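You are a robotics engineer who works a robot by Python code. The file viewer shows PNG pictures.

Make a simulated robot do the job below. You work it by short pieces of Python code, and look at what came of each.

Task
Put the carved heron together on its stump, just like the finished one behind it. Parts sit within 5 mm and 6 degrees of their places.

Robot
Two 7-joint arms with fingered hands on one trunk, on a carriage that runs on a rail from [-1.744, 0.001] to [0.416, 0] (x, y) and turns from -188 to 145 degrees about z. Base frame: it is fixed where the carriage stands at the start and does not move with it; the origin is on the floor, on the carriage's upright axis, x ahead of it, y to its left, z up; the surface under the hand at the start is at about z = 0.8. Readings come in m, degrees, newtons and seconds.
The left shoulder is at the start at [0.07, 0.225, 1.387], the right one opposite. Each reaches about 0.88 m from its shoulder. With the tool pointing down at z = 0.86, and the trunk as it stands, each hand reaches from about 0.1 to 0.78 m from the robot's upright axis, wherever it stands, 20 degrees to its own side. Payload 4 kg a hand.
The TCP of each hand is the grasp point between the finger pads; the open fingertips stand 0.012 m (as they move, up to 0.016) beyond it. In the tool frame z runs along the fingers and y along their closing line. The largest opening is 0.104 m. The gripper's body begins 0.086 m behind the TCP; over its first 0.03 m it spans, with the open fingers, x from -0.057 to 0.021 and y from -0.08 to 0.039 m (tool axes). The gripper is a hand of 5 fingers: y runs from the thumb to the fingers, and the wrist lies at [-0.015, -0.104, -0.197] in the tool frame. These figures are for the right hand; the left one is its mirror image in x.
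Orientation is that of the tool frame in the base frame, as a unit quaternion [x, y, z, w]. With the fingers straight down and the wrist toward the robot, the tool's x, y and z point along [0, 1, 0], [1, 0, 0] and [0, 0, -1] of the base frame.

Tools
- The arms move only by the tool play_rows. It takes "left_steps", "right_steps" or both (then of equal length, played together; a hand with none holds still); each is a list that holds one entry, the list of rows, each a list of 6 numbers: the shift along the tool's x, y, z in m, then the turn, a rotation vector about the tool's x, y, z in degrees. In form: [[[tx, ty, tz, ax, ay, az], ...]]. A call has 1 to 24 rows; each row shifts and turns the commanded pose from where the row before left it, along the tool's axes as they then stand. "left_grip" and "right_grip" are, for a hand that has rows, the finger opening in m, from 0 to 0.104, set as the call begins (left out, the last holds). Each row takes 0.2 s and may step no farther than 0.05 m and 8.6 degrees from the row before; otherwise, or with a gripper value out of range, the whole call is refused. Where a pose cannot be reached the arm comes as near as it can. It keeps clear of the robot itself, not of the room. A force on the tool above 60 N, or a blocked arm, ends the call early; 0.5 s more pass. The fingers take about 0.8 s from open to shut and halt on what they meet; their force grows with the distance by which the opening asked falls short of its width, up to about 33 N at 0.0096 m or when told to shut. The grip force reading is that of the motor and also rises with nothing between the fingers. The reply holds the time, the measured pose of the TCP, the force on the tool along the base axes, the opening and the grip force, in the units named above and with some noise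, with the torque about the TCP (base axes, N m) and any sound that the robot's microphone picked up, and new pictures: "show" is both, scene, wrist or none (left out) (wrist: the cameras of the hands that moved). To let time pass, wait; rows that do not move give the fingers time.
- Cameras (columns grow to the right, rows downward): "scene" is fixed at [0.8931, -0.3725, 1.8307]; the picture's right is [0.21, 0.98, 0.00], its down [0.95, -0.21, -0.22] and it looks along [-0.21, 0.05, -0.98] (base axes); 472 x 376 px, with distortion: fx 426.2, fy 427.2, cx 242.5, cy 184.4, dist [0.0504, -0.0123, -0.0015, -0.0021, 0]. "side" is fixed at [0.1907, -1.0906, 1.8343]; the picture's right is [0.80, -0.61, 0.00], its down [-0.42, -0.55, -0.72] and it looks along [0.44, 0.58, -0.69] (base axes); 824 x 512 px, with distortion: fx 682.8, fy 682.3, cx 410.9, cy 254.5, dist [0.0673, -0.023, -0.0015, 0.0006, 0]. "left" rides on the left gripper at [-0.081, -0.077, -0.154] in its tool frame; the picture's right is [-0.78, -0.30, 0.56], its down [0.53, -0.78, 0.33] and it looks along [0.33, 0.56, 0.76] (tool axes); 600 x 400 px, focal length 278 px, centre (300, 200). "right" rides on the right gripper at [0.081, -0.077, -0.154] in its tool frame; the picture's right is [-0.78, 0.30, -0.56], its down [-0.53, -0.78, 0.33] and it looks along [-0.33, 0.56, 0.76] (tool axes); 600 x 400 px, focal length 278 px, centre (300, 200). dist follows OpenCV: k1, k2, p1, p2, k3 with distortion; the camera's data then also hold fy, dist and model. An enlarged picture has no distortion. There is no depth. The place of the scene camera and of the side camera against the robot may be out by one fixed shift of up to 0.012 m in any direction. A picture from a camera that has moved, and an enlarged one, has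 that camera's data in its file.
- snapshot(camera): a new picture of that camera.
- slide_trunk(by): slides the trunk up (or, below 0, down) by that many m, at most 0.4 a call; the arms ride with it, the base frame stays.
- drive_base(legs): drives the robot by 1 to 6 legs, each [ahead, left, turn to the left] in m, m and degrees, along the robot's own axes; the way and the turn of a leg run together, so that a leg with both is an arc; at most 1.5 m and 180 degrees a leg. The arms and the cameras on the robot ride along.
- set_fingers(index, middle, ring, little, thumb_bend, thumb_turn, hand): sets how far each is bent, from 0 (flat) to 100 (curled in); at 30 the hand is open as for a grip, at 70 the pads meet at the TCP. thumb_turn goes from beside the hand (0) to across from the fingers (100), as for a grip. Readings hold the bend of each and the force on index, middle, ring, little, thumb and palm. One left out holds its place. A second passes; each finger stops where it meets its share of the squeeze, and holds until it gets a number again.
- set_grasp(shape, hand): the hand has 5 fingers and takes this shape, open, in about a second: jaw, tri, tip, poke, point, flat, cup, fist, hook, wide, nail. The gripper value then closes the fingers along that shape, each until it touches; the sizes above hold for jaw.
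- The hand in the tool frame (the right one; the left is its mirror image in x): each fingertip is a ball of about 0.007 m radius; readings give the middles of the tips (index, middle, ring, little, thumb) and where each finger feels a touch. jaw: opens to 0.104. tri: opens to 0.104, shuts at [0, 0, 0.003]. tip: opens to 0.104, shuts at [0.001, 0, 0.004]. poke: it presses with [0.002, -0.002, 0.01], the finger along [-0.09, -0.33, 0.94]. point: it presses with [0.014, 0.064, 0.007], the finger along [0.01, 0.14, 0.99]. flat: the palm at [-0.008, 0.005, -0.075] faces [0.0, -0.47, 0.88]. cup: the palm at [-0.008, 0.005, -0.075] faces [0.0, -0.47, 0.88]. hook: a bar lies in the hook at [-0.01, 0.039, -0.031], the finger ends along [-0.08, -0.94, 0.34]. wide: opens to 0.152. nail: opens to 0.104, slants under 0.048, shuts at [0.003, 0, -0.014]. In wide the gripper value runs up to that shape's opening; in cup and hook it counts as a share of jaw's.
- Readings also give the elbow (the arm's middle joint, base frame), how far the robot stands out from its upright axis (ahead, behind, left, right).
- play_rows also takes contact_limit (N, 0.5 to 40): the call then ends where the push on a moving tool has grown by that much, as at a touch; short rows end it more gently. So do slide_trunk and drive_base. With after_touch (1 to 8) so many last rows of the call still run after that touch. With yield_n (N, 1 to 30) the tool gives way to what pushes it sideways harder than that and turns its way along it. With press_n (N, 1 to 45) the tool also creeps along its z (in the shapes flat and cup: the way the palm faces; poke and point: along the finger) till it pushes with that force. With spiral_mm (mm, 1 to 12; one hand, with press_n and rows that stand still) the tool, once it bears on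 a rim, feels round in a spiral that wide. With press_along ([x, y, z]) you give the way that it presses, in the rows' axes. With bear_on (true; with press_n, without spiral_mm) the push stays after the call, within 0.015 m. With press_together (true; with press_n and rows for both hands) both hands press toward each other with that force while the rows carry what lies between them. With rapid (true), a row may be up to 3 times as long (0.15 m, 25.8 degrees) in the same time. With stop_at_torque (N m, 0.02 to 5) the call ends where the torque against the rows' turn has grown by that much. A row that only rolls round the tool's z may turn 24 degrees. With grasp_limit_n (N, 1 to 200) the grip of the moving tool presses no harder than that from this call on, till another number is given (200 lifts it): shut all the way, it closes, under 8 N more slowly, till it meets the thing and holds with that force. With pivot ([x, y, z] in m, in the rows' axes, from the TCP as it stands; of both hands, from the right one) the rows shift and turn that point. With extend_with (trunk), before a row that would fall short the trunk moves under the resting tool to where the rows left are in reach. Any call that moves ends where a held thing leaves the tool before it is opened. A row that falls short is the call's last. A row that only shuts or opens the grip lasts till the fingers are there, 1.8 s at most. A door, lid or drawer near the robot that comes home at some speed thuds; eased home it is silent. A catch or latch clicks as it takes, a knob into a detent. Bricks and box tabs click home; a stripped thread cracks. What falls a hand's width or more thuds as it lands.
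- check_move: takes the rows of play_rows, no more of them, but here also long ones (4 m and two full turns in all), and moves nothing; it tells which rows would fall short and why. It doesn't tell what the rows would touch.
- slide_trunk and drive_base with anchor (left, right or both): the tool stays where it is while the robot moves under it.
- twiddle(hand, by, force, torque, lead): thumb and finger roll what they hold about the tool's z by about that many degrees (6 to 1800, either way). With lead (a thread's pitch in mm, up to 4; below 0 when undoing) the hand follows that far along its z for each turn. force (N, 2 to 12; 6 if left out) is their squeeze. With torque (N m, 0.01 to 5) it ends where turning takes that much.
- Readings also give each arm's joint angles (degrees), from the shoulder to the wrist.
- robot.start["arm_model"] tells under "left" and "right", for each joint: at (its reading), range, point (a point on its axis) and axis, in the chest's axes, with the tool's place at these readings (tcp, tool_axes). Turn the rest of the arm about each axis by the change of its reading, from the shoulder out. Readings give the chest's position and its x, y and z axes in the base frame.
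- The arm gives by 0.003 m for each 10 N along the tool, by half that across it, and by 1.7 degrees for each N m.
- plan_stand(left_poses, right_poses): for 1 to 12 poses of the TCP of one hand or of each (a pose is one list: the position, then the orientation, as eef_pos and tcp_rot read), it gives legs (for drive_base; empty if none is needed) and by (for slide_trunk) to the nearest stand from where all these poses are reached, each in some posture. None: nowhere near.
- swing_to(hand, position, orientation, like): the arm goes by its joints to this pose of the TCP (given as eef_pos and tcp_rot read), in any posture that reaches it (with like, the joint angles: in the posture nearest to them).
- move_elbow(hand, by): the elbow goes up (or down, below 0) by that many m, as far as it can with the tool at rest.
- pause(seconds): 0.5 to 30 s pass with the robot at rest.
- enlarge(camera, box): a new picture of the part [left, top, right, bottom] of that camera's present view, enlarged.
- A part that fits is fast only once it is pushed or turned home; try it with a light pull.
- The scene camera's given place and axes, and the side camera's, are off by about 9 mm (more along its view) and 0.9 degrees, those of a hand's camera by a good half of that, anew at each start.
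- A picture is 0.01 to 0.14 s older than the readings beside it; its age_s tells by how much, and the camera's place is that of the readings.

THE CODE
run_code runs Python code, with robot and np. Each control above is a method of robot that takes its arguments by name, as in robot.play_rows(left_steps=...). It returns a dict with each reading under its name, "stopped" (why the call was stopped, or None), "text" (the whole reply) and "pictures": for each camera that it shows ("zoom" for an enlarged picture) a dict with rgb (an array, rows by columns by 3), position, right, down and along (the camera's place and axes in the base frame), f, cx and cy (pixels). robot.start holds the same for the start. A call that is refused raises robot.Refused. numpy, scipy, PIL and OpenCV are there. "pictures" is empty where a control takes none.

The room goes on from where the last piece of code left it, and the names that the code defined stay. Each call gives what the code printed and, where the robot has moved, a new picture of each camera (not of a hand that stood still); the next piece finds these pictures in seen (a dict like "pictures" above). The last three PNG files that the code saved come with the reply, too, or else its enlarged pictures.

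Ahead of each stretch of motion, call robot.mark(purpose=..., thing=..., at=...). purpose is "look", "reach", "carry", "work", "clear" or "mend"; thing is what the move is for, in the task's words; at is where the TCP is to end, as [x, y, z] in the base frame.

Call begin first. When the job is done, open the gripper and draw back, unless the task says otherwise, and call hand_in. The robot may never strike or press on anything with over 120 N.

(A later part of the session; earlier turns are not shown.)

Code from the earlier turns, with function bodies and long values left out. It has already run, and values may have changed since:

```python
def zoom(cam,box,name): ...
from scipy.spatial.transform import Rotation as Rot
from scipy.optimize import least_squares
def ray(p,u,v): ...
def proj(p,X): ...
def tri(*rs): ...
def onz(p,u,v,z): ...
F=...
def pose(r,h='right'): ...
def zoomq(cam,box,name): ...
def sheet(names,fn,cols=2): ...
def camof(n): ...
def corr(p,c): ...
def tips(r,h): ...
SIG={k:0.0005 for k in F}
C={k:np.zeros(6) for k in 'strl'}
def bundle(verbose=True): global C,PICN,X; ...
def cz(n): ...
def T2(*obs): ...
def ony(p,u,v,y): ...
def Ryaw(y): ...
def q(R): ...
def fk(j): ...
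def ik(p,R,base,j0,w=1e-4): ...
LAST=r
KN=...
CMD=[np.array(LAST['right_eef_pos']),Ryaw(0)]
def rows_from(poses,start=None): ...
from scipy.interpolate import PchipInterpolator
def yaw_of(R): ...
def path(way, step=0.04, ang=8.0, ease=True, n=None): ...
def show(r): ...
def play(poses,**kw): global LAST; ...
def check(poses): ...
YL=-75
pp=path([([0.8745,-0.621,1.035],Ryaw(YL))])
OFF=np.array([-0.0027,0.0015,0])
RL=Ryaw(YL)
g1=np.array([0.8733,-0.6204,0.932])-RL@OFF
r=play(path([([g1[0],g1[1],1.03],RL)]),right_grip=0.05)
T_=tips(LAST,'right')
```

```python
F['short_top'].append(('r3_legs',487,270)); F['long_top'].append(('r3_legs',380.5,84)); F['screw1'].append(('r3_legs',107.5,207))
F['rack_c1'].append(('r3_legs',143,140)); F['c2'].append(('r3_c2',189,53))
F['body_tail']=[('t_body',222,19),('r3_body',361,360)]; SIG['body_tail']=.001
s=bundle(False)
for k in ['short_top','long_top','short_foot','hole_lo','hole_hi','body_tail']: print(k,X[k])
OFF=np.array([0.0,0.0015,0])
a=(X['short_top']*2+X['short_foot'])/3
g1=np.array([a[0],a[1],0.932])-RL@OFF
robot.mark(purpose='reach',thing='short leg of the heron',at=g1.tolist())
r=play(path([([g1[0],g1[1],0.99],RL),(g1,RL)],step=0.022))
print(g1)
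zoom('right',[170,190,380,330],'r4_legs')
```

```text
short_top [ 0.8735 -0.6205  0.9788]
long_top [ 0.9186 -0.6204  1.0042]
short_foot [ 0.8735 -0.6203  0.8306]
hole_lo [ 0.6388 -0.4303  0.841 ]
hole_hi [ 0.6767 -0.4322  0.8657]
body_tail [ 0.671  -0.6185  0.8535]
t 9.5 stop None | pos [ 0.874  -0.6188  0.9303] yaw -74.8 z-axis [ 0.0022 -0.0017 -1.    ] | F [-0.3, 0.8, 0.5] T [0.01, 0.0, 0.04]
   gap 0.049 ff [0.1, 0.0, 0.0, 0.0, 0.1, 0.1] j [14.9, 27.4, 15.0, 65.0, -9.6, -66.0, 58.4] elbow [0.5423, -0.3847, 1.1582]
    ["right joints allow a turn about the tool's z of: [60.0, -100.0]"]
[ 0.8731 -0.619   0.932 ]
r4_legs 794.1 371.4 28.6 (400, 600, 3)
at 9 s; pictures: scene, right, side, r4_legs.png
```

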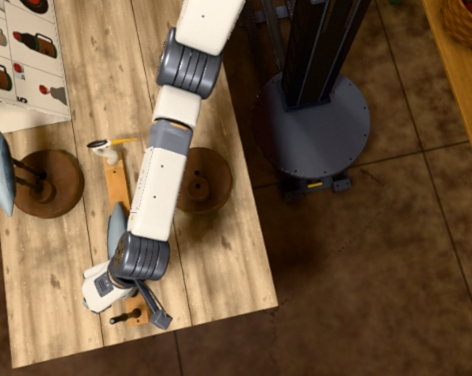

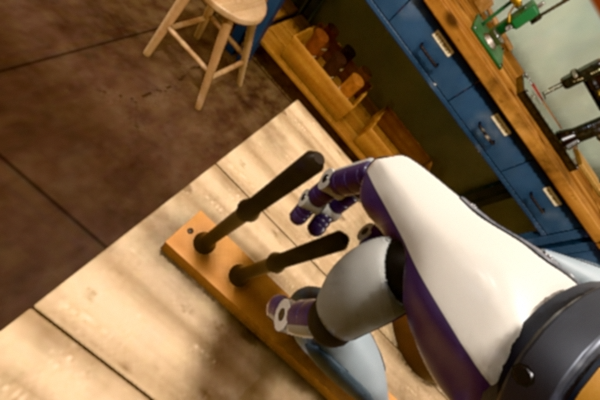

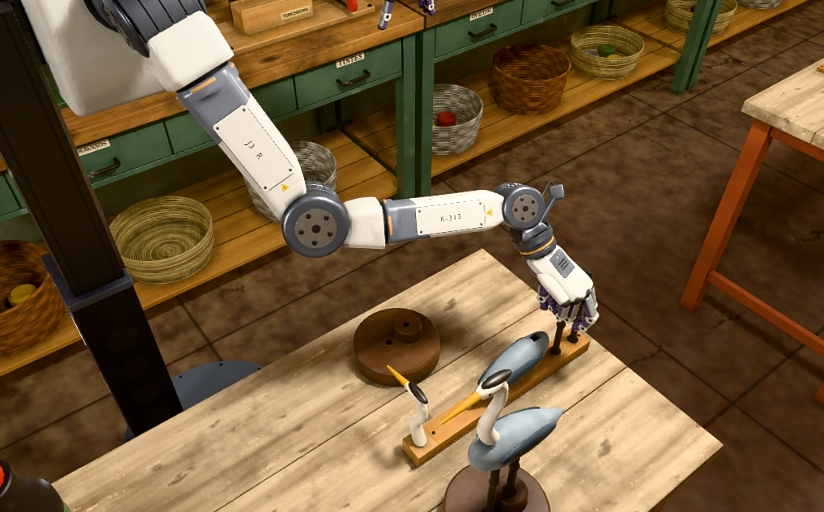

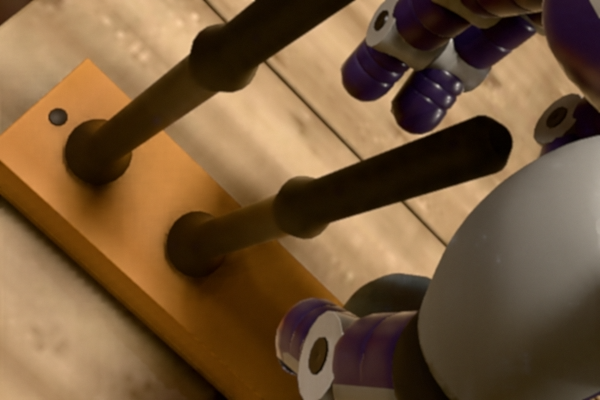

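```python
def hold(n=1): return [(CMD[0].copy(),CMD[1].copy())]*n
r=play(hold(1),right_grip=0.0,grasp_limit_n=25)
print(r['right_fingertips'],r['right_finger_force'])
zoom('right',[170,190,380,330],'r5_legs')
```

```text
t 11.8 stop None | pos [ 0.8727 -0.6183  0.9292] yaw -74.8 z-axis [ 0.  0. -1.] | F [-0.4, 0.3, 0.6] T [0.07, 0.08, -0.01]
   gap 0.0003 ff [5.9, 4.7, 0.1, 0.0, 17.3, 0.0] j [14.8, 27.4, 15.0, 65.0, -9.6, -66.0, 58.4] elbow [0.5423, -0.3847, 1.1582]
    ["right joints allow a turn about the tool's z of: [60.0, -100.0]"]
[[0.0108, -0.0004, 0.002], [-0.0087, -0.0016, 0.0005], [-0.0247, -0.0078, -0.0595], [-0.0364, -0.0065, -0.0671], [0.0011, -0.0012, -0.0002]] 24.8
r5_legs 794.1 371.4 28.6 (400, 600, 3)
at 12 s; pictures: scene, right, side, r5_legs.png
```

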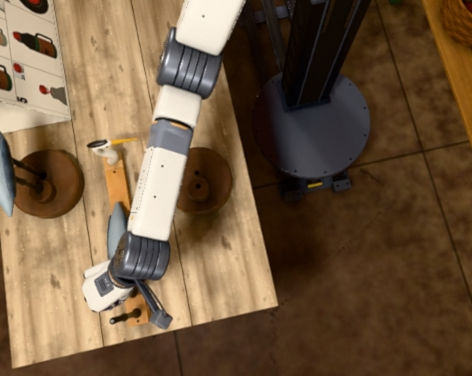

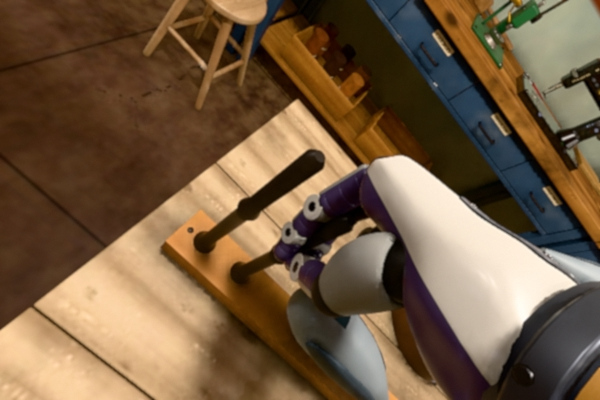

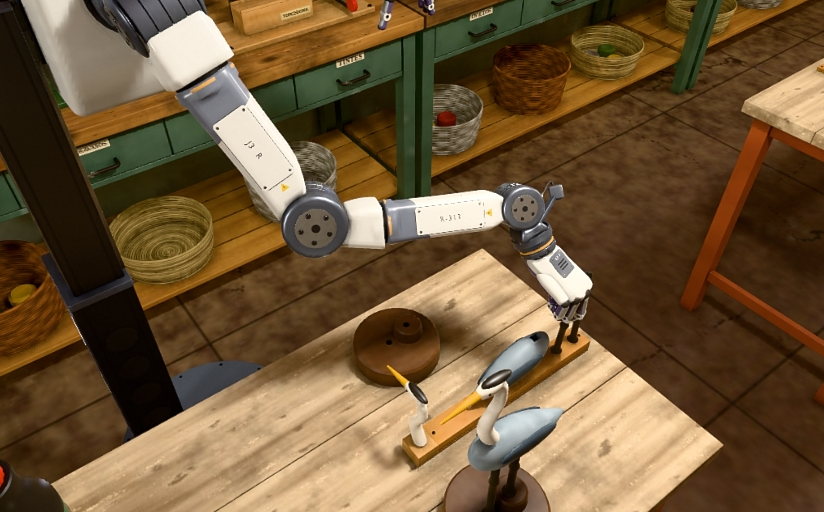

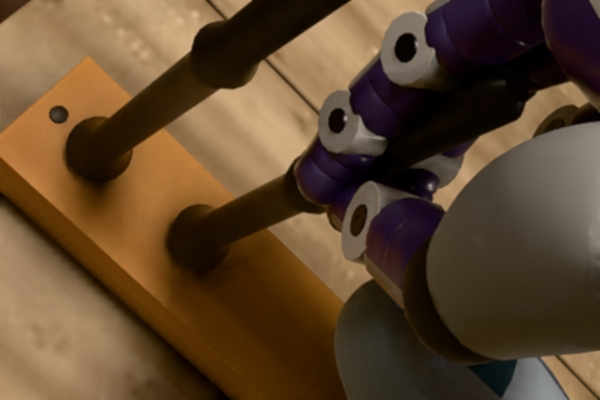

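```python
print('\n'.join(l for l in LAST['text'].split('\n') if not l.startswith('left')))
zoom('right',[260,190,395,280],'r5_grip'); zoom('side',[505,280,642,365],'s_grip')
```

```text
time: 11.8
right_eef_pos: [0.8727, -0.6183, 0.9292]
right_tcp_rot: [0.991, 0.132, 0.0, 0.0]
right_wrist_force: [-0.4, 0.3, 0.6]
right_mean force: [0.01, -0.03, 0.11]
right_torque: [0.07, 0.08, -0.01]
right_finger_gap: 0.0003
right_finger_force: 24.8
right_shape: tri
right_bend: [72.0, 73.0, 98.0, 100.0, 70.0, 100.0]
right_finger forces: [5.9, 4.7, 0.1, 0.0, 17.3, 0.0]
right_fingertips: [[0.0108, -0.0004, 0.002], [-0.0087, -0.0016, 0.0005], [-0.0247, -0.0078, -0.0595], [-0.0364, -0.0065, -0.0671], [0.0011, -0.0012, -0.0002]]
right_touch: [[0.0075, 0.0106, -0.013], [-0.003, 0.0136, -0.0071], -, -, [0.0004, 0.0015, -0.0004]]
right_joint angles: [14.8, 27.4, 15.0, 65.0, -9.6, -66.0, 58.4]
right_elbow: [0.5423, -0.3847, 1.1582]
right joints allow a turn about the tool's z of: [60.0, -100.0]
trunk travel left (down, up): [-0.937, 0.003]
robot x, y, heading: [0.3754, -0.0008, -0.1]
stands out: [0.689, 2.341, 0.354, 0.666]
chest position: [0.3765, 0.001, 1.4432]
chest axes: [[1.0, 0.0, 0.0], [0.0, 1.0, -0.0002], [0.0, 0.0002, 1.0]]
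r5_grip 1235.2 177.8 44.4 (400, 600, 3)
s_grip 4110.3 -560.8 -153.2 (511, 824, 3)
at 12 s; pictures: r5_grip.png, s_grip.png
```

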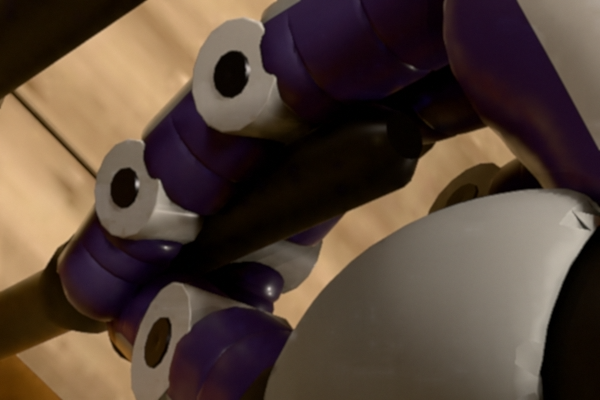

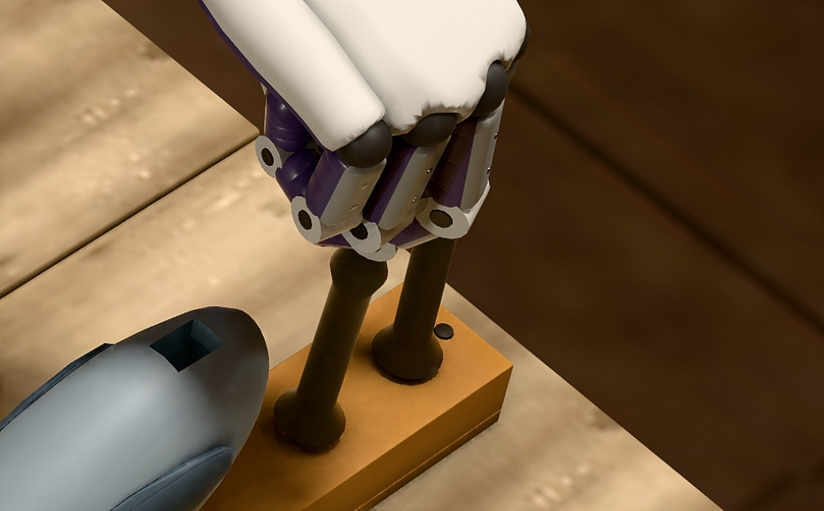

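```python
LEG={'short':dict(foot=0.0025,knee=0.0747,top=0.1508),'long':dict(foot=0.0025,knee=0.1003,top=0.1762)}
def fit_leg(which,obs,p0,extra=None):
    L=LEG[which]
    def ax(x): 
        d=np.array([x[3],x[4],1.]); return d/np.linalg.norm(d)
    def f(x):
        out=[]
        for n,k,u,v,sg in obs:
            c=cz(n); P=x[:3]+ax(x)*(L[k] if isinstance(k,str) else k)
            out+=list((proj(c,P)-[u,v])/c['f']*((P-c['position'])@c['along'])/sg)
        if extra: out+=list(extra(x[:3],ax(x)))
        return np.array(out)
    s=least_squares(f,np.r_[p0,0,0],x_scale=.01)
    cov=np.linalg.inv(s.jac.T@s.jac)
    print('base',s.x[:3],'lean deg',np.degrees(s.x[3:]),'res',s.fun.round(1),'sd',np.sqrt(np.diag(cov))*[1000,1000,1000,57,57])
    return s.x[:3],ax(s.x)
b,d=fit_leg('short',[('r5_grip','top',403,135,.0005),('s_grip','knee',359,270,.0007),('s_grip','foot',310,420,.0005),('r5_legs','foot',199,238,.0005)],[.8735,-.62,.828])
p,R=pose(LAST); print('in tool: base',R.T@(b-p),'axis',R.T@d,'at grip',R.T@(b+d*0.1-p))
b0,d0=fit_leg('short',[('r4_legs','top',496,143,.0005),('r4_legs','knee',301,207,.0007),('r4_legs','foot',197,243,.0005),('s_legs','foot',347,425,.0005),('s_legs','top',408,155,.0005)],[.8735,-.62,.828])
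```

```text
base [ 0.8742 -0.6206  0.8293] lean deg [ 0.7062 -3.8038] res [-0.2 -0.2 -0.9  0.6 -1.6 -0.6  0.2 -2. ] sd [0.4019 0.3694 0.4857 0.2801 0.3425]
in tool: base [0.0009 0.0026 0.0999] axis [-0.0055  0.0671 -0.9977] at grip [0.0003 0.0093 0.0001]
base [ 0.874  -0.62    0.8273] lean deg [0.05   0.2296] res [-0.2 -1.   0.6 -0.2 -0.3 -0.2 -0.2  0.1 -1.  -0. ] sd [0.3859 0.364  0.3848 0.2207 0.2169]
at 12 s; pictures: none, as the robot has not moved
```

```python
def align(dT,yaw):
    R=Ryaw(yaw); v=R@dT; ax=np.cross(v,[0,0,1.]); s_=np.linalg.norm(ax)
    return (Rot.from_rotvec(ax/max(s_,1e-9)*np.arctan2(s_,v[2])).as_matrix())@R
def at_leg(B,yaw=YL):
    R=align(dT,yaw); return (np.array(B,float)-R@bT,R)
p,R=CMD[0].copy(),CMD[1].copy()
pm,Rm=pose(LAST); print('cmd-meas',p-pm)
bT=Rm.T@(b-pm); dT=Rm.T@d
B0=np.array([.8738,-.6204,.829])
robot.mark(purpose='carry',thing='short leg of the heron',at=at_leg(X['hole_hi'])[0].tolist())
r=play([at_leg(B0+[0,0,z]) for z in [0.0,0.004,0.011,0.021,0.034,0.048]])
print(r['right_fingertips'],r.get('right_touch'))
zoom('right',[190,220,340,320],'r6_leg'); zoom('side',[505,270,642,355],'s_leg6')
```

```text
cmd-meas [ 0.0004 -0.0007  0.0028]
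t 13.6 stop None | pos [ 0.8719 -0.611   0.9777] yaw -74.9 z-axis [ 0.0148 -0.0666 -0.9977] | F [-0.1, 0.0, -0.3] T [0.02, 0.0, -0.01]
   gap 0.0002 ff [9.7, 13.1, 0.2, 0.0, 0.0, 0.0] j [12.1, 27.8, 14.5, 75.9, -11.5, -73.0, 59.3] elbow [0.5281, -0.3876, 1.1541]
    ["right joints allow a turn about the tool's z of: [80.0, -130.0]"]
[[0.0084, -0.0004, 0.0026], [-0.0093, -0.0019, 0.0005], [-0.0245, -0.0037, -0.0666], [-0.0371, -0.0059, -0.071], [0.0012, 0.0021, -0.0009]] [[0.0059, 0.0092, -0.0146], [-0.0051, 0.0139, -0.0102], None, None, None]
r6_leg 1111.7 440.0 -80.0 (400, 600, 3)
s_leg6 4110.3 -560.8 -93.4 (511, 824, 3)
at 14 s; pictures: scene, right, side, r6_leg.png, s_leg6.png
```

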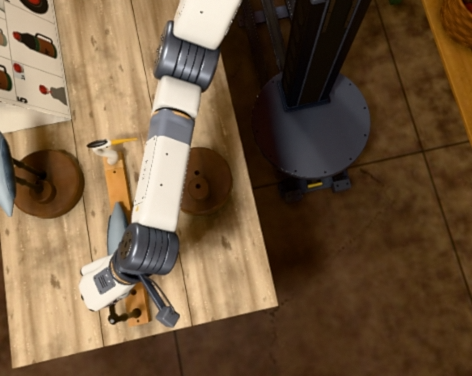

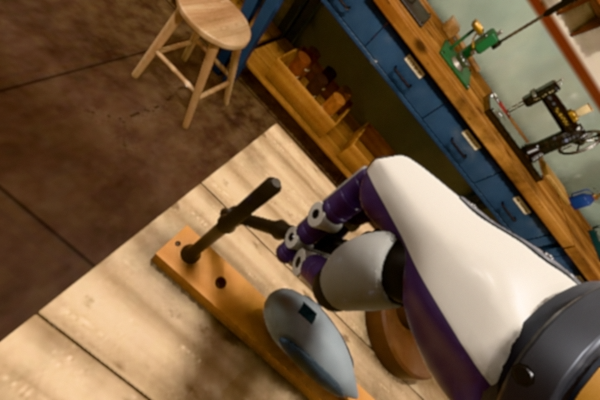

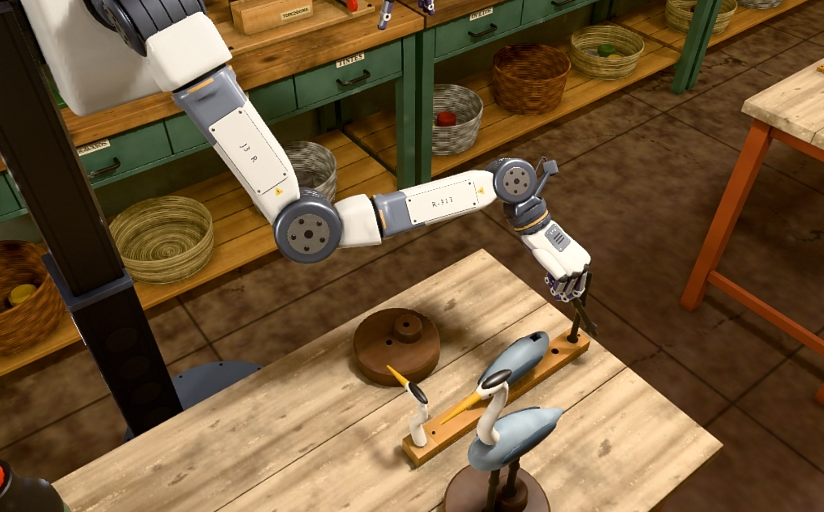

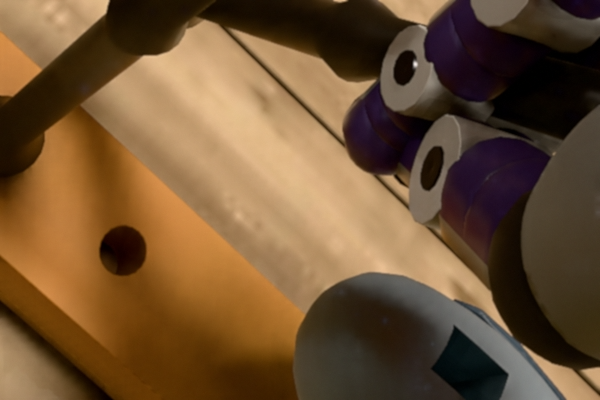

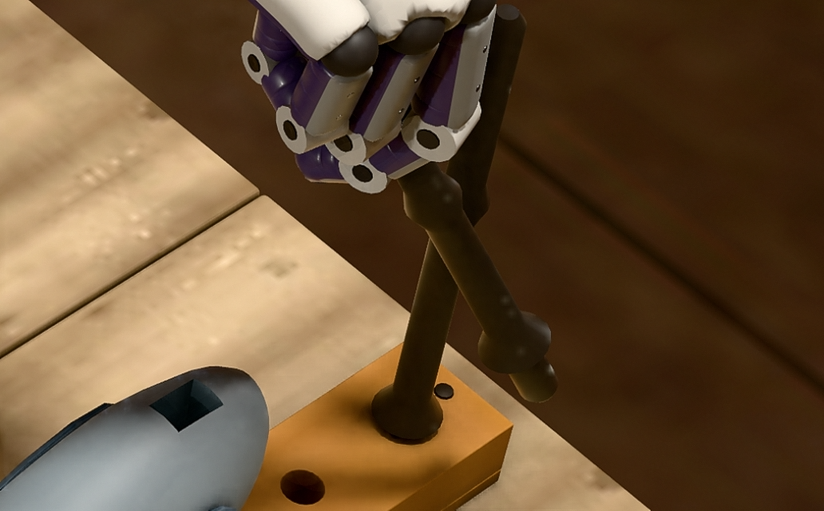

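```python
zoom('right',[200,170,380,290],'r6_leg2'); zoom('scene',[70,275,150,339],'t_leg6')
r=robot.snapshot(camera='right'); print('\n'.join(l for l in r['text'].split('\n') if not l.startswith('left')))
```

```text
r6_leg2 926.4 333.3 100.0 (400, 600, 3)
t_leg6 2523.8 1012.0 -530.2 (376, 472, 3)
taken
at 14 s; pictures: r6_leg2.png, t_leg6.png
```

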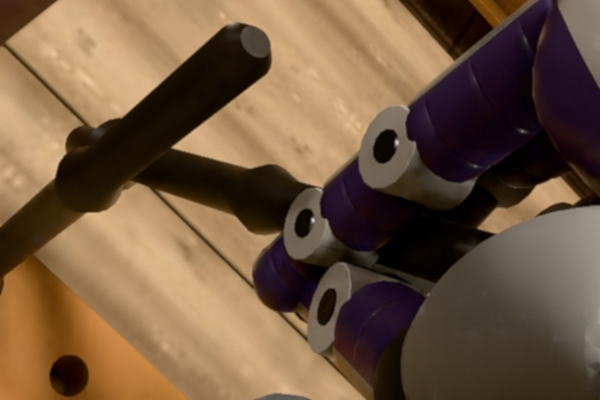

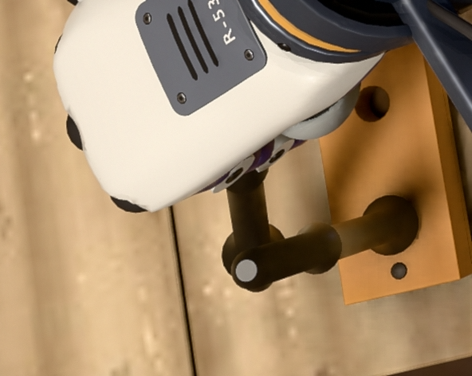

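```python
print(T2(('s_leg6',433,198),('r6_leg2',267,198)))
print(T2(('s_leg6',514,341),('t_leg6',251,248)))
print(T2(('s_leg6',537,385),('t_leg6',253,276),('r6_leg2',82,141)))
b,d=fit_leg('short',[('s_leg6','knee',433,198,.0005),('r6_leg2','knee',267,198,.0005),('s_leg6','foot',514,341,.0007),('t_leg6','foot',251,248,.001),('s_leg6',-0.016,537,385,.001),('t_leg6',-0.016,253,276,.001),('r6_leg2',-0.016,82,141,.001)],[.9,-.66,.9])
p,R=pose(LAST); bT=R.T@(b-p); dT=R.T@d; print('axis',d,'in tool: base',bT,'axis',dT,'at grip',bT+dT*0.1,bT+dT*.11,'top',bT+dT*.1508)
```

```text
(array([ 0.8882, -0.631 ,  0.9571]), [0.2, 0.2])
(array([ 0.9144, -0.652 ,  0.8964]), [0.1, 0.1])
(array([ 0.9248, -0.6581,  0.8745]), [0.9, 1.5, 1.2])
base [ 0.9174 -0.6525  0.8916] lean deg [-25.5556  18.8258] res [-0.4  0.3 -0.2 -0.3  1.   1.   1.2  1.8 -0.  -1.8  1.3 -0.9  2.8  0.4] sd [0.395  0.3851 0.4765 0.5007 0.4895]
axis [-0.3902  0.2874  0.8747] in tool: base [0.0334 0.046  0.0894] axis [-0.3047 -0.3185 -0.8976] at grip [ 0.0029  0.0141 -0.0004] [-0.0001  0.0109 -0.0094] top [-0.0126 -0.0021 -0.046 ]
at 14 s; pictures: none, as the robot has not moved
```

```python
H1=X['hole_hi'].copy(); H2=X['hole_lo'].copy()
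def slerp(Ra,Rb,t): return Ra@Rot.from_rotvec(Rot.from_matrix(Ra.T@Rb).as_rotvec()*t).as_matrix()
YI=-70
pe,Re=at_leg(H1+[0,0,0.034],YI); Rs=CMD[1]
way=[(CMD[0]+[-0.012,0.004,0.04],slerp(Rs,Re,0.05)),([0.815,-0.56,1.055],slerp(Rs,Re,0.55)),(pe+[0.02,-0.02,0.03],Re),(pe,Re)]
pp=path(way,step=0.028,ang=5)
for p_,R_ in pp: print(p_.round(3),'peg tip',(p_+R_@(bT-0.02*dT)).round(3))
check(pp)
j,e,pts=ik(pe,Re,(0.376,0,1.443),np.array(LAST['right_joint angles'])); print(j.round(),e,pts[3],pts[5])
```

```text
[ 0.866 -0.61   0.999] peg tip [ 0.918 -0.657  0.894]
[ 0.858 -0.607  1.018] peg tip [ 0.908 -0.652  0.912]
[ 0.846 -0.597  1.035] peg tip [ 0.89  -0.636  0.924]
[ 0.831 -0.578  1.049] peg tip [ 0.867 -0.612  0.934]
[ 0.814 -0.559  1.055] peg tip [ 0.842 -0.587  0.936]
[ 0.794 -0.539  1.054] peg tip [ 0.819 -0.564  0.934]
[ 0.772 -0.518  1.053] peg tip [ 0.794 -0.541  0.931]
[ 0.75  -0.497  1.05 ] peg tip [ 0.767 -0.516  0.927]
[ 0.728 -0.476  1.046] peg tip [ 0.742 -0.493  0.922]
[ 0.708 -0.458  1.041] peg tip [ 0.718 -0.472  0.917]
[ 0.692 -0.442  1.036] peg tip [ 0.699 -0.454  0.911]
[ 0.68  -0.43   1.023] peg tip [ 0.686 -0.442  0.898]
[ 0.67  -0.42   1.005] peg tip [ 0.677 -0.432  0.88 ]
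13 rows: every row is in reach
right fingertips at the last pose, as now bent (base frame): [[0.678, -0.416, 1.0], [0.661, -0.421, 1.008], [0.674, -0.438, 1.074], [0.665, -0.442, 1.083], [0.673, -0.421, 1.006]]
[  -0.   -6.   33.  119.  -31. -107.   20.] 4.944063941558779e-06 [ 0.4607 -0.1991  1.1037] [ 0.7061 -0.3698  1.2197]
at 14 s; pictures: scene, side
```

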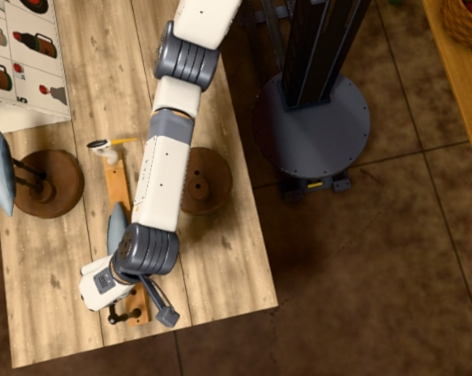

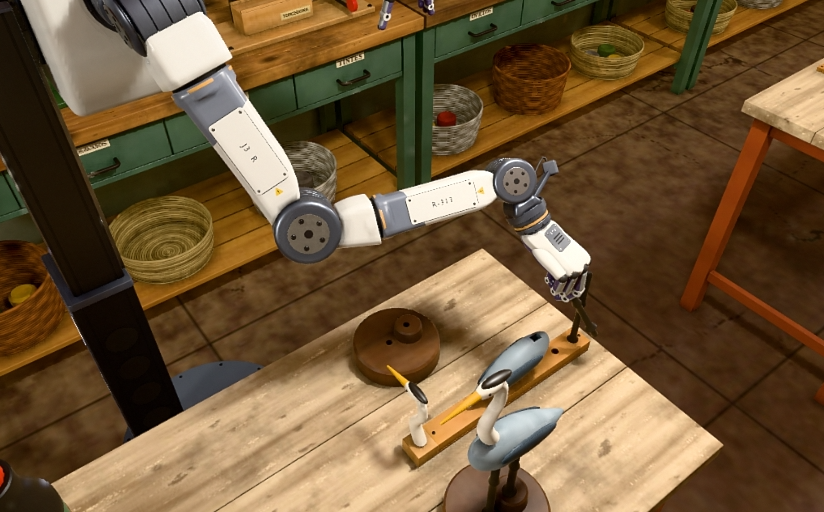

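```python
YI=-30
pe,Re=at_leg(H1+[0,0,0.034],YI); Rs=CMD[1]
j,e,pts=ik(pe,Re,(0.376,0,1.443),np.array(LAST['right_joint angles'])); print(j.round(),e,pts[3],pts[5])
way=[(CMD[0]+[-0.014,0.003,0.04],slerp(Rs,Re,0.0)),([0.805,-0.565,1.055],slerp(Rs,Re,0.4)),(pe+[0.02,-0.02,0.03],Re),(pe,Re)]
pp=path(way,step=0.028,ang=5.5)
mind=9
for p_,R_ in pp:
    for s_ in np.linspace(-.02,.15,18):
        w=p_+R_@(bT+s_*dT)
        if w[2]<1.015: mind=min(mind,np.hypot(w[0]-.9186,w[1]+.6204))
print('nearest to long leg',mind,[ (p_+R_@(bT-0.02*dT)).round(3).tolist() for p_,R_ in pp[:7]])
assert mind>0.024 and 'every row' in robot.check_move(right_steps=[rows_from(pp)])['text']
robot.mark(purpose='carry',thing='short leg of the heron',at=at_leg(H1,YI)[0].tolist())
r=play(pp); print(r['right_fingertips'],r.get('right_touch'))
def zoomat(cam,P,w,name,save=True):
    r=robot.snapshot(camera=cam); p=r['pictures'][cam]; h_,w_=p['rgb'].shape[:2]
    u,v=proj(corr(p,C[name[0]]),P); hh=w*h_/w_
    u0=int(np.clip(u-w/2,0,w_-w)); v0=int(np.clip(v-hh/2,0,h_-hh))
    return (zoom if save else zoomq)(cam,[u0,v0,u0+int(w),v0+int(hh)],name)
zoomat('right',H1+[0,0,.04],160,'r7_leg'); zoomat('side',H1+[0,0,.05],150,'s_leg7'); zoomat('scene',H1+[0,0,.04],80,'t_leg7')
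```

```text
[ 15.  83. -60. 125.  33. -74.  82.] 2.8931217928333273e-06 [ 0.4707 -0.5606  1.3906] [ 0.6591 -0.3655  1.2197]
nearest to long leg 0.03093541625558247 [[0.917, -0.658, 0.897], [0.908, -0.654, 0.915], [0.894, -0.642, 0.926], [0.878, -0.624, 0.935], [0.858, -0.603, 0.94], [0.836, -0.581, 0.938], [0.809, -0.556, 0.934]]
t 15.8 stop stopped in row 9 (right hand): the held thing left the tool; the commanded pose is now the measured one | pos [ 0.7647 -0.5244  1.0523] yaw -48.7 z-axis [-0.262  -0.0481 -0.9639] | F [0.1, 0.1, 0.1] T [0.01, 0.03, 0.01]
   gap 0.0002 ff [0.0, 0.0, 0.1, 0.1, 0.0, 0.0] j [-6.5, 33.6, 18.7, 110.8, 8.1, -96.4, 33.2] elbow [0.4331, -0.4156, 1.1641]
    ["right joints allow a turn about the tool's z of: [190.0, -220.0]", 'heard: thud', 'stopped in row 9 (right hand): the held thing left the tool; the commanded pose is now the measured one']
[[0.0098, -0.0007, 0.0021], [-0.0095, -0.0029, 0.0014], [-0.0245, -0.0037, -0.0666], [-0.0371, -0.0059, -0.071], [0.0019, 0.0031, -0.0006]] None
r7_leg 1042.2 948.8 -347.5 (400, 600, 3)
s_leg7 3753.2 439.0 -24.9 (511, 824, 3)
t_leg7 2524.7 516.3 205.0 (376, 472, 3)
at 16 s; pictures: scene, right, side, r7_leg.png, s_leg7.png, t_leg7.png
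```

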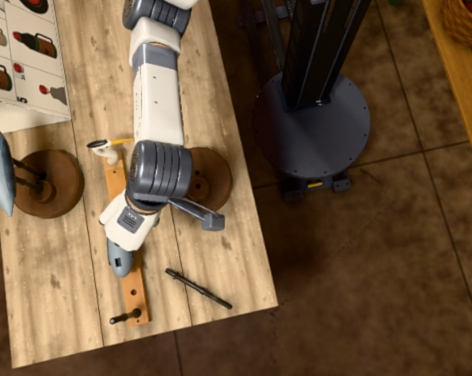

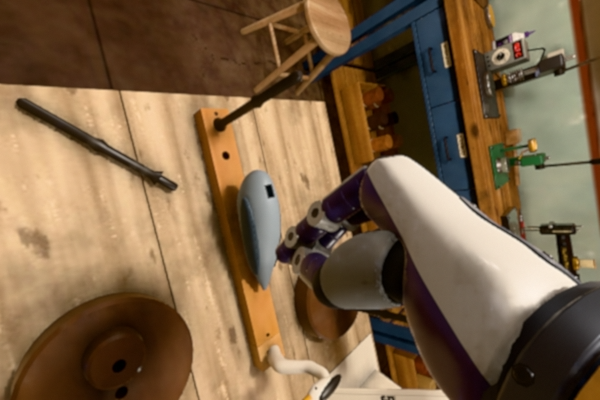

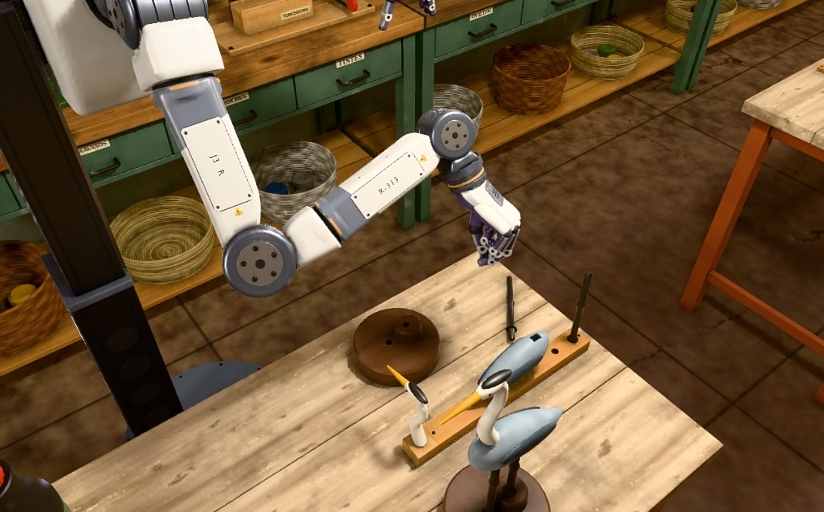

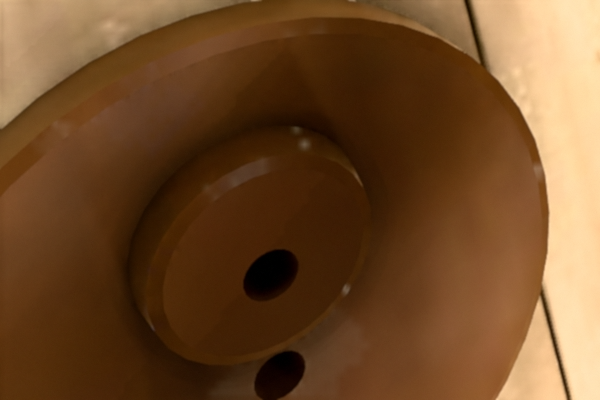

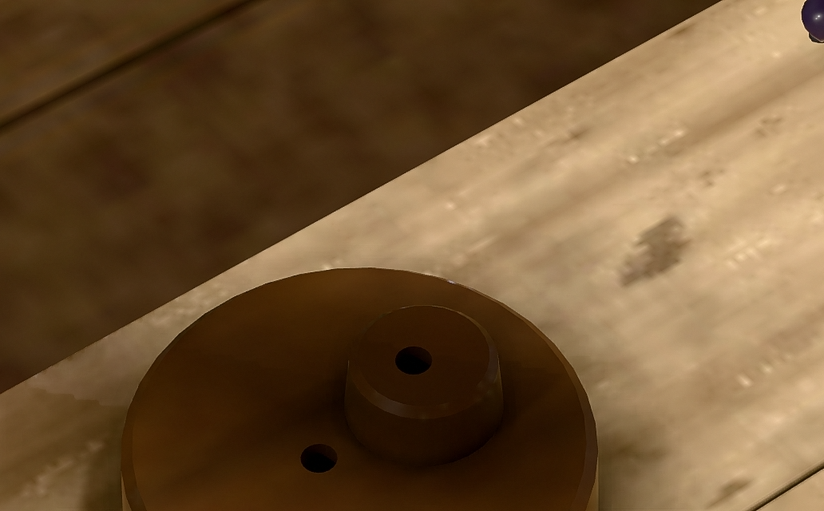

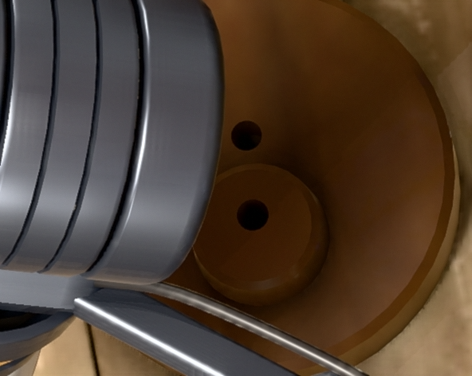

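```python
zoom('scene',[155,250,245,322],'t_ly'); zoom('side',[445,268,582,353],'s_ly'); zoom('right',[0,80,195,210],'r7_ly')
for n,k,u,v in [('t_leg7','hole_hi',252.5,215),('t_leg7','hole_lo',246,135),('s_leg7','hole_hi',413.5,360),('s_leg7','hole_lo',319,458),('r7_leg','hole_hi',271,274.5),('r7_leg','hole_lo',280,375)]:
    print(n,k,proj(cz(n),X[k])-[u,v])
```

```text
t_ly 2242.2 458.2 -343.3 (376, 472, 3)
s_ly 4106.4 -202.8 -81.2 (511, 824, 3)
r7_ly 855.2 923.1 369.2 (400, 600, 3)
t_leg7 hole_hi [-0.0244 -0.3747]
t_leg7 hole_lo [-0.0917  0.0949]
s_leg7 hole_hi [0.0692 0.0822]
s_leg7 hole_lo [ 0.1505 -0.0767]
r7_leg hole_hi [-3.078  -4.6988]
r7_leg hole_lo [-2.8267 -4.4332]
at 16 s; pictures: t_ly.png, s_ly.png, r7_ly.png
```

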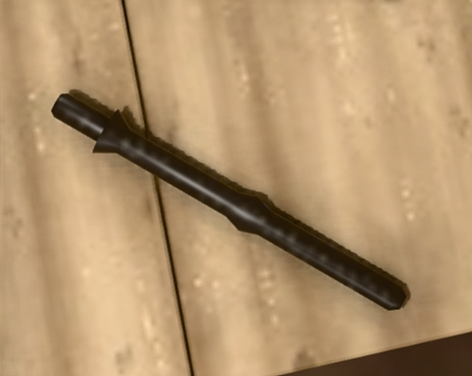

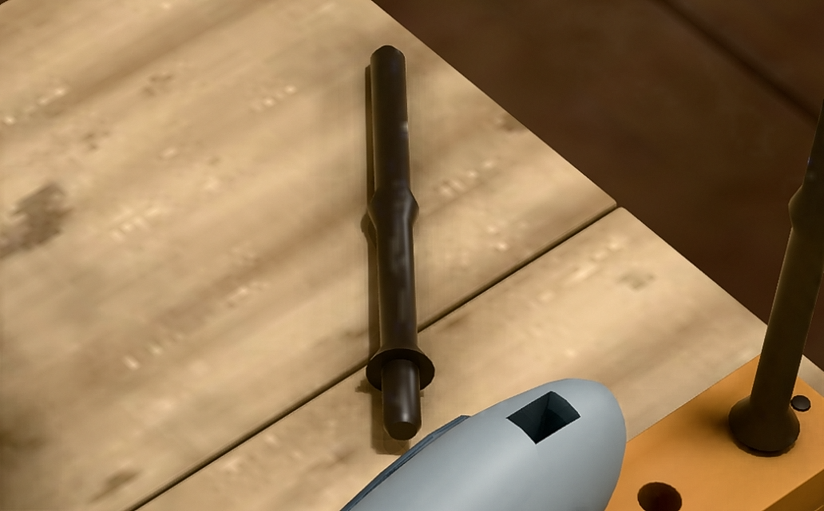

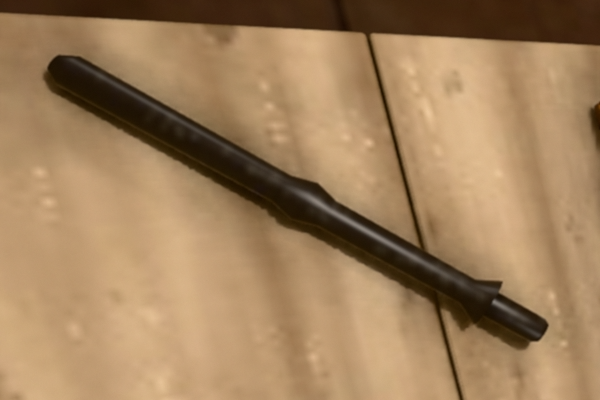

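```python
F['hole_hi'].append(('r7_leg',271,274.5)); F['hole_lo'].append(('r7_leg',280,375))
F['ly_tip']=[('t_ly',57,102),('s_ly',403,429),('r7_ly',542,331)]
F['ly_foot']=[('t_ly',107,131),('s_ly',400.5,372),('r7_ly',487.5,302.5)]
F['ly_knee']=[('t_ly',251,213),('s_ly',393,211),('r7_ly',305,201)]
F['ly_top']=[('t_ly',402,298),('s_ly',387,53),('r7_ly',51,65)]
for k in ['ly_tip','ly_foot','ly_knee','ly_top']: SIG[k]=.0008
s=bundle(False)
for k in ['ly_tip','ly_foot','ly_knee','ly_top','hole_hi','hole_lo','long_top','c1']: print(k,X[k])
print(C['r'][:3]*1000,np.degrees(C['r'][3:]))
dl=X['ly_top']-X['ly_foot']; print(np.linalg.norm(dl),np.degrees(np.arctan2(dl[1],dl[0])),np.linalg.norm(X['ly_tip']-X['ly_foot']))
def width(n,P,d,span=0.012):
    c=cz(n); im=c['rgb'].astype(float).mean(2)
    w=np.cross(d,P-c['position']); w/=np.linalg.norm(w)
    t=np.linspace(-span,span,121); uv=proj(c,P+t[:,None]*w)
    from scipy.ndimage import map_coordinates
    return t,map_coordinates(im,[uv[:,1],uv[:,0]],order=1)
dl/=np.linalg.norm(dl)
for s_ in [-.012,.03,.047,.06,.1,.13]:
    t,g=width('s_ly',X['ly_foot']+dl*s_,dl); print(s_,g[::4].round().astype(int).tolist())
```

```text
ly_tip [ 0.8398 -0.545   0.8133]
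ly_foot [ 0.8561 -0.5265  0.8116]
ly_knee [ 0.9036 -0.4727  0.809 ]
ly_top [ 0.9534 -0.4153  0.8068]
hole_hi [ 0.6766 -0.4323  0.8661]
hole_lo [ 0.6387 -0.4303  0.8414]
long_top [ 0.9185 -0.6204  1.0044]
c1 [ 0.9726 -0.3126  0.7996]
[-0.2739 -3.3522 -1.947 ] [0.2954 0.4508 0.0847]
0.14787140495584902 48.81397149354853 0.024762878737930497
-0.012 [143, 138, 138, 136, 126, 123, 120, 111, 70, 33, 52, 71, 56, 67, 84, 74, 57, 48, 38, 32, 27, 25, 30, 35, 29, 34, 38, 61, 103, 117, 122]
0.03 [131, 131, 129, 126, 124, 121, 120, 119, 63, 47, 46, 46, 46, 48, 38, 27, 23, 23, 24, 26, 31, 41, 72, 47, 52, 58, 67, 147, 154, 159, 166]
0.047 [159, 157, 152, 149, 149, 145, 134, 132, 49, 52, 81, 67, 54, 46, 47, 50, 44, 32, 24, 23, 26, 32, 56, 48, 50, 53, 96, 140, 146, 148, 149]
0.06 [161, 154, 149, 144, 139, 129, 124, 121, 37, 56, 95, 64, 49, 54, 49, 41, 29, 25, 22, 23, 25, 26, 45, 28, 30, 46, 52, 116, 130, 136, 144]
0.1 [123, 124, 120, 118, 114, 112, 111, 80, 48, 41, 36, 30, 27, 24, 23, 22, 22, 23, 25, 30, 39, 64, 40, 43, 45, 122, 132, 140, 149, 150, 155]
0.13 [137, 135, 133, 130, 126, 122, 118, 50, 41, 34, 31, 29, 27, 26, 23, 23, 23, 23, 24, 33, 46, 74, 27, 33, 74, 110, 115, 121, 127, 132, 136]
at 16 s; pictures: none, as the robot has not moved
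```

```python
def frame(x,z):
    x=np.array(x,float);x/=np.linalg.norm(x); z=np.array(z,float); z=z-x*(x@z); z/=np.linalg.norm(z)
    return np.array([x,np.cross(z,x),z]).T
SG=0.046
Rg=frame(dl,[0,0,-1]); ga=X['ly_foot']+dl*SG; ga[2]-=0.0004
g=ga-Rg@np.array([0,0,0.0022]); print(ga,g,yaw_of(Rg))
robot.mark(purpose='mend',thing='short leg of the heron, fallen on the table',at=g.tolist())
pp=path([([0.865,-0.497,0.95],slerp(CMD[1],Rg,.8)),(g+[0,0,0.07],Rg),(g+[0,0,0.025],Rg)],step=0.035)
assert 'every row' in robot.check_move(right_steps=[rows_from(pp)])['text']
r=play(pp,right_grip=0.034); print(r['right_fingertips'],CMD[0]-pose(r)[0])
zoomat('right',ga,260,'r8_ly'); zoomat('side',ga+[0,0,.02],137,'s_ly8')
```

```text
[ 0.8864 -0.4919  0.8097] [ 0.8864 -0.4918  0.8119] -41.18602850645147
t 18.0 stop None | pos [ 0.8869 -0.4935  0.8371] yaw -41.1 z-axis [-0.026  -0.025  -0.9993] | F [-0.5, 0.1, 0.4] T [0.01, 0.02, -0.04]
   gap 0.0325 ff [0.0, 0.0, 0.1, 0.1, 0.0, 0.0] j [7.3, 21.3, 5.4, 65.2, -3.7, -45.6, 39.0] elbow [0.5076, -0.3511, 1.1326]
    ["right joints allow a turn about the tool's z of: [80.0, -90.0]"]
[[0.0089, 0.0238, 0.0042], [-0.009, 0.0241, 0.004], [-0.0252, -0.0064, -0.0547], [-0.0366, -0.0074, -0.0619], [0.0001, -0.0254, 0.0029]] [-0.0005  0.0017 -0.0002]
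r8_ly 641.4 355.4 58.1 (400, 600, 3)
s_ly8 4102.5 -184.3 -51.0 (511, 824, 3)
at 18 s; pictures: scene, right, side, r8_ly.png, s_ly8.png
```

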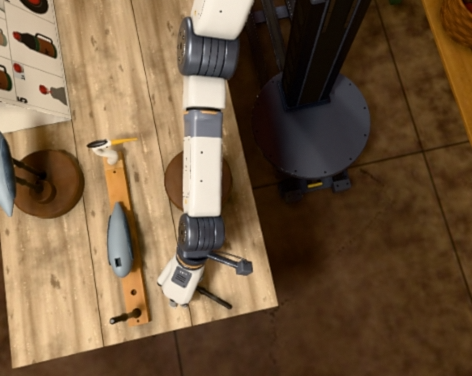

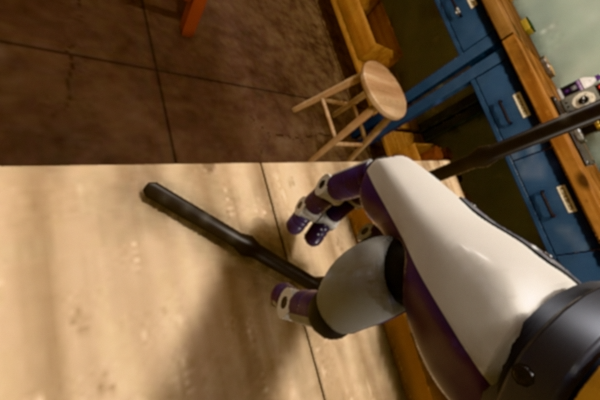

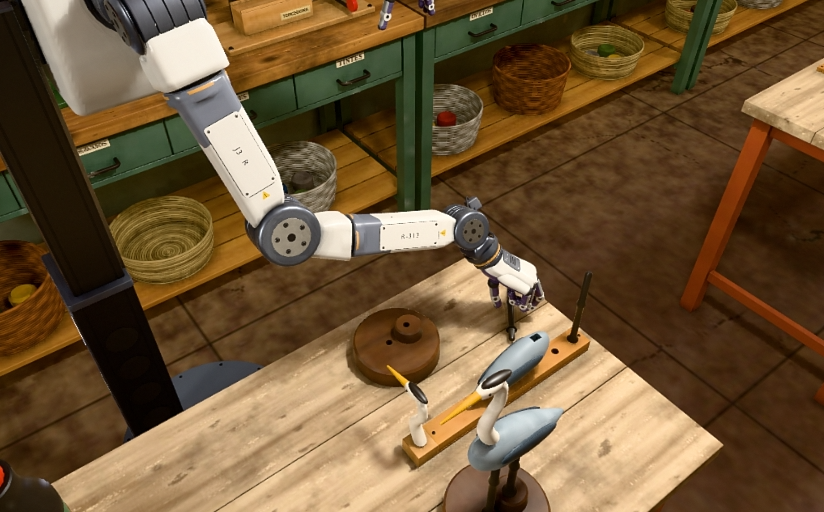

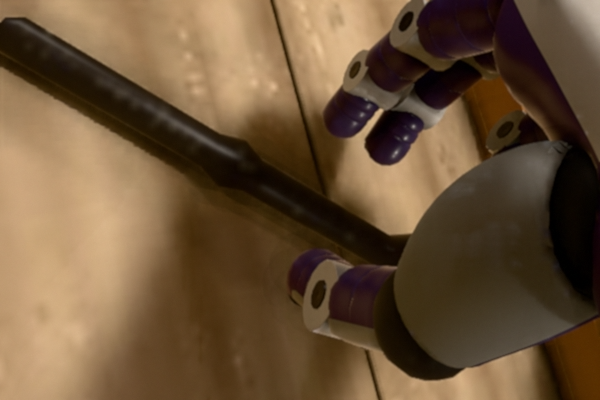

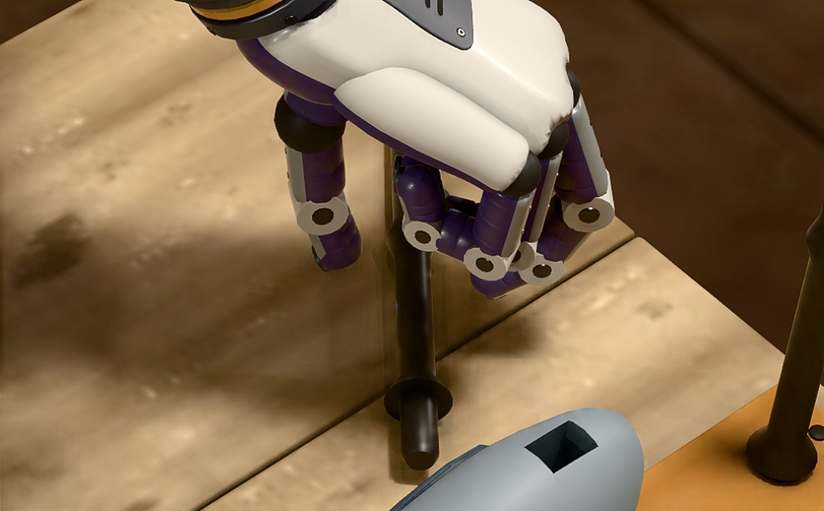

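```python
print(proj(cz('r8_ly'),X['ly_knee']),proj(cz('s_ly8'),X['ly_foot']))
r=play([(g+[0,0,z],Rg) for z in [0.016,0.008,0.003,0.0]],contact_limit=3)
ps=[]
for i in range(1):
    print(pose(r)[0]-g)
if not r['stopped'] and abs(pose(r)[0][2]-g[2])<0.003:
    r=play(hold(1),right_grip=0.005,grasp_limit_n=14)
    print(r['right_fingertips'],r.get('right_touch'),r['right_finger_force'],r.get('right_mean force'))
zoomat('right',ga,260,'r9_ly'); zoomat('side',ga+[0,0,.02],137,'s_ly9')
```

```text
[236.2184 162.7464] [418.2827 401.7301]
t 19.4 stop None | pos [ 0.8845 -0.4926  0.8134] yaw -41.1 z-axis [-0.0242 -0.0242 -0.9994] | F [0.2, 0.5, 0.7] T [-0.02, -0.01, 0.02]
   gap 0.0325 ff [0.0, 0.1, 0.0, 0.0, 0.0, 0.0] j [9.1, 20.4, 5.1, 58.6, -5.6, -40.6, 40.1] elbow [0.5161, -0.3442, 1.1325]
    ["right joints allow a turn about the tool's z of: [70.0, -40.0]"]
[-0.0019 -0.0008  0.0015]
t 20.6 stop None | pos [ 0.8842 -0.4924  0.8134] yaw -41.2 z-axis [-0.0232 -0.0215 -0.9995] | F [-0.1, 0.4, 0.6] T [0.01, -0.01, 0.01]
   gap 0.0102 ff [6.3, 5.1, 0.0, 0.0, 11.5, 0.0] j [9.0, 20.4, 5.1, 58.7, -5.5, -40.6, 40.1] elbow [0.5161, -0.3442, 1.1325]
    ["right joints allow a turn about the tool's z of: [70.0, -40.0]"]
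[[0.0079, 0.0115, 0.004], [-0.0095, 0.0113, 0.0023], [-0.0257, -0.0071, -0.0601], [-0.0357, -0.0081, -0.0664], [-0.0002, -0.0105, 0.0022]] [[0.0081, 0.0063, 0.0026], [-0.009, 0.006, 0.0028], None, None, [-0.0001, -0.0051, 0.0034]] 13.6 [-0.03, 0.31, 0.08]
r9_ly 641.4 316.2 71.9 (400, 600, 3)
s_ly9 4102.5 -184.3 -51.0 (511, 824, 3)
at 21 s; pictures: scene, right, side, r9_ly.png, s_ly9.png
```

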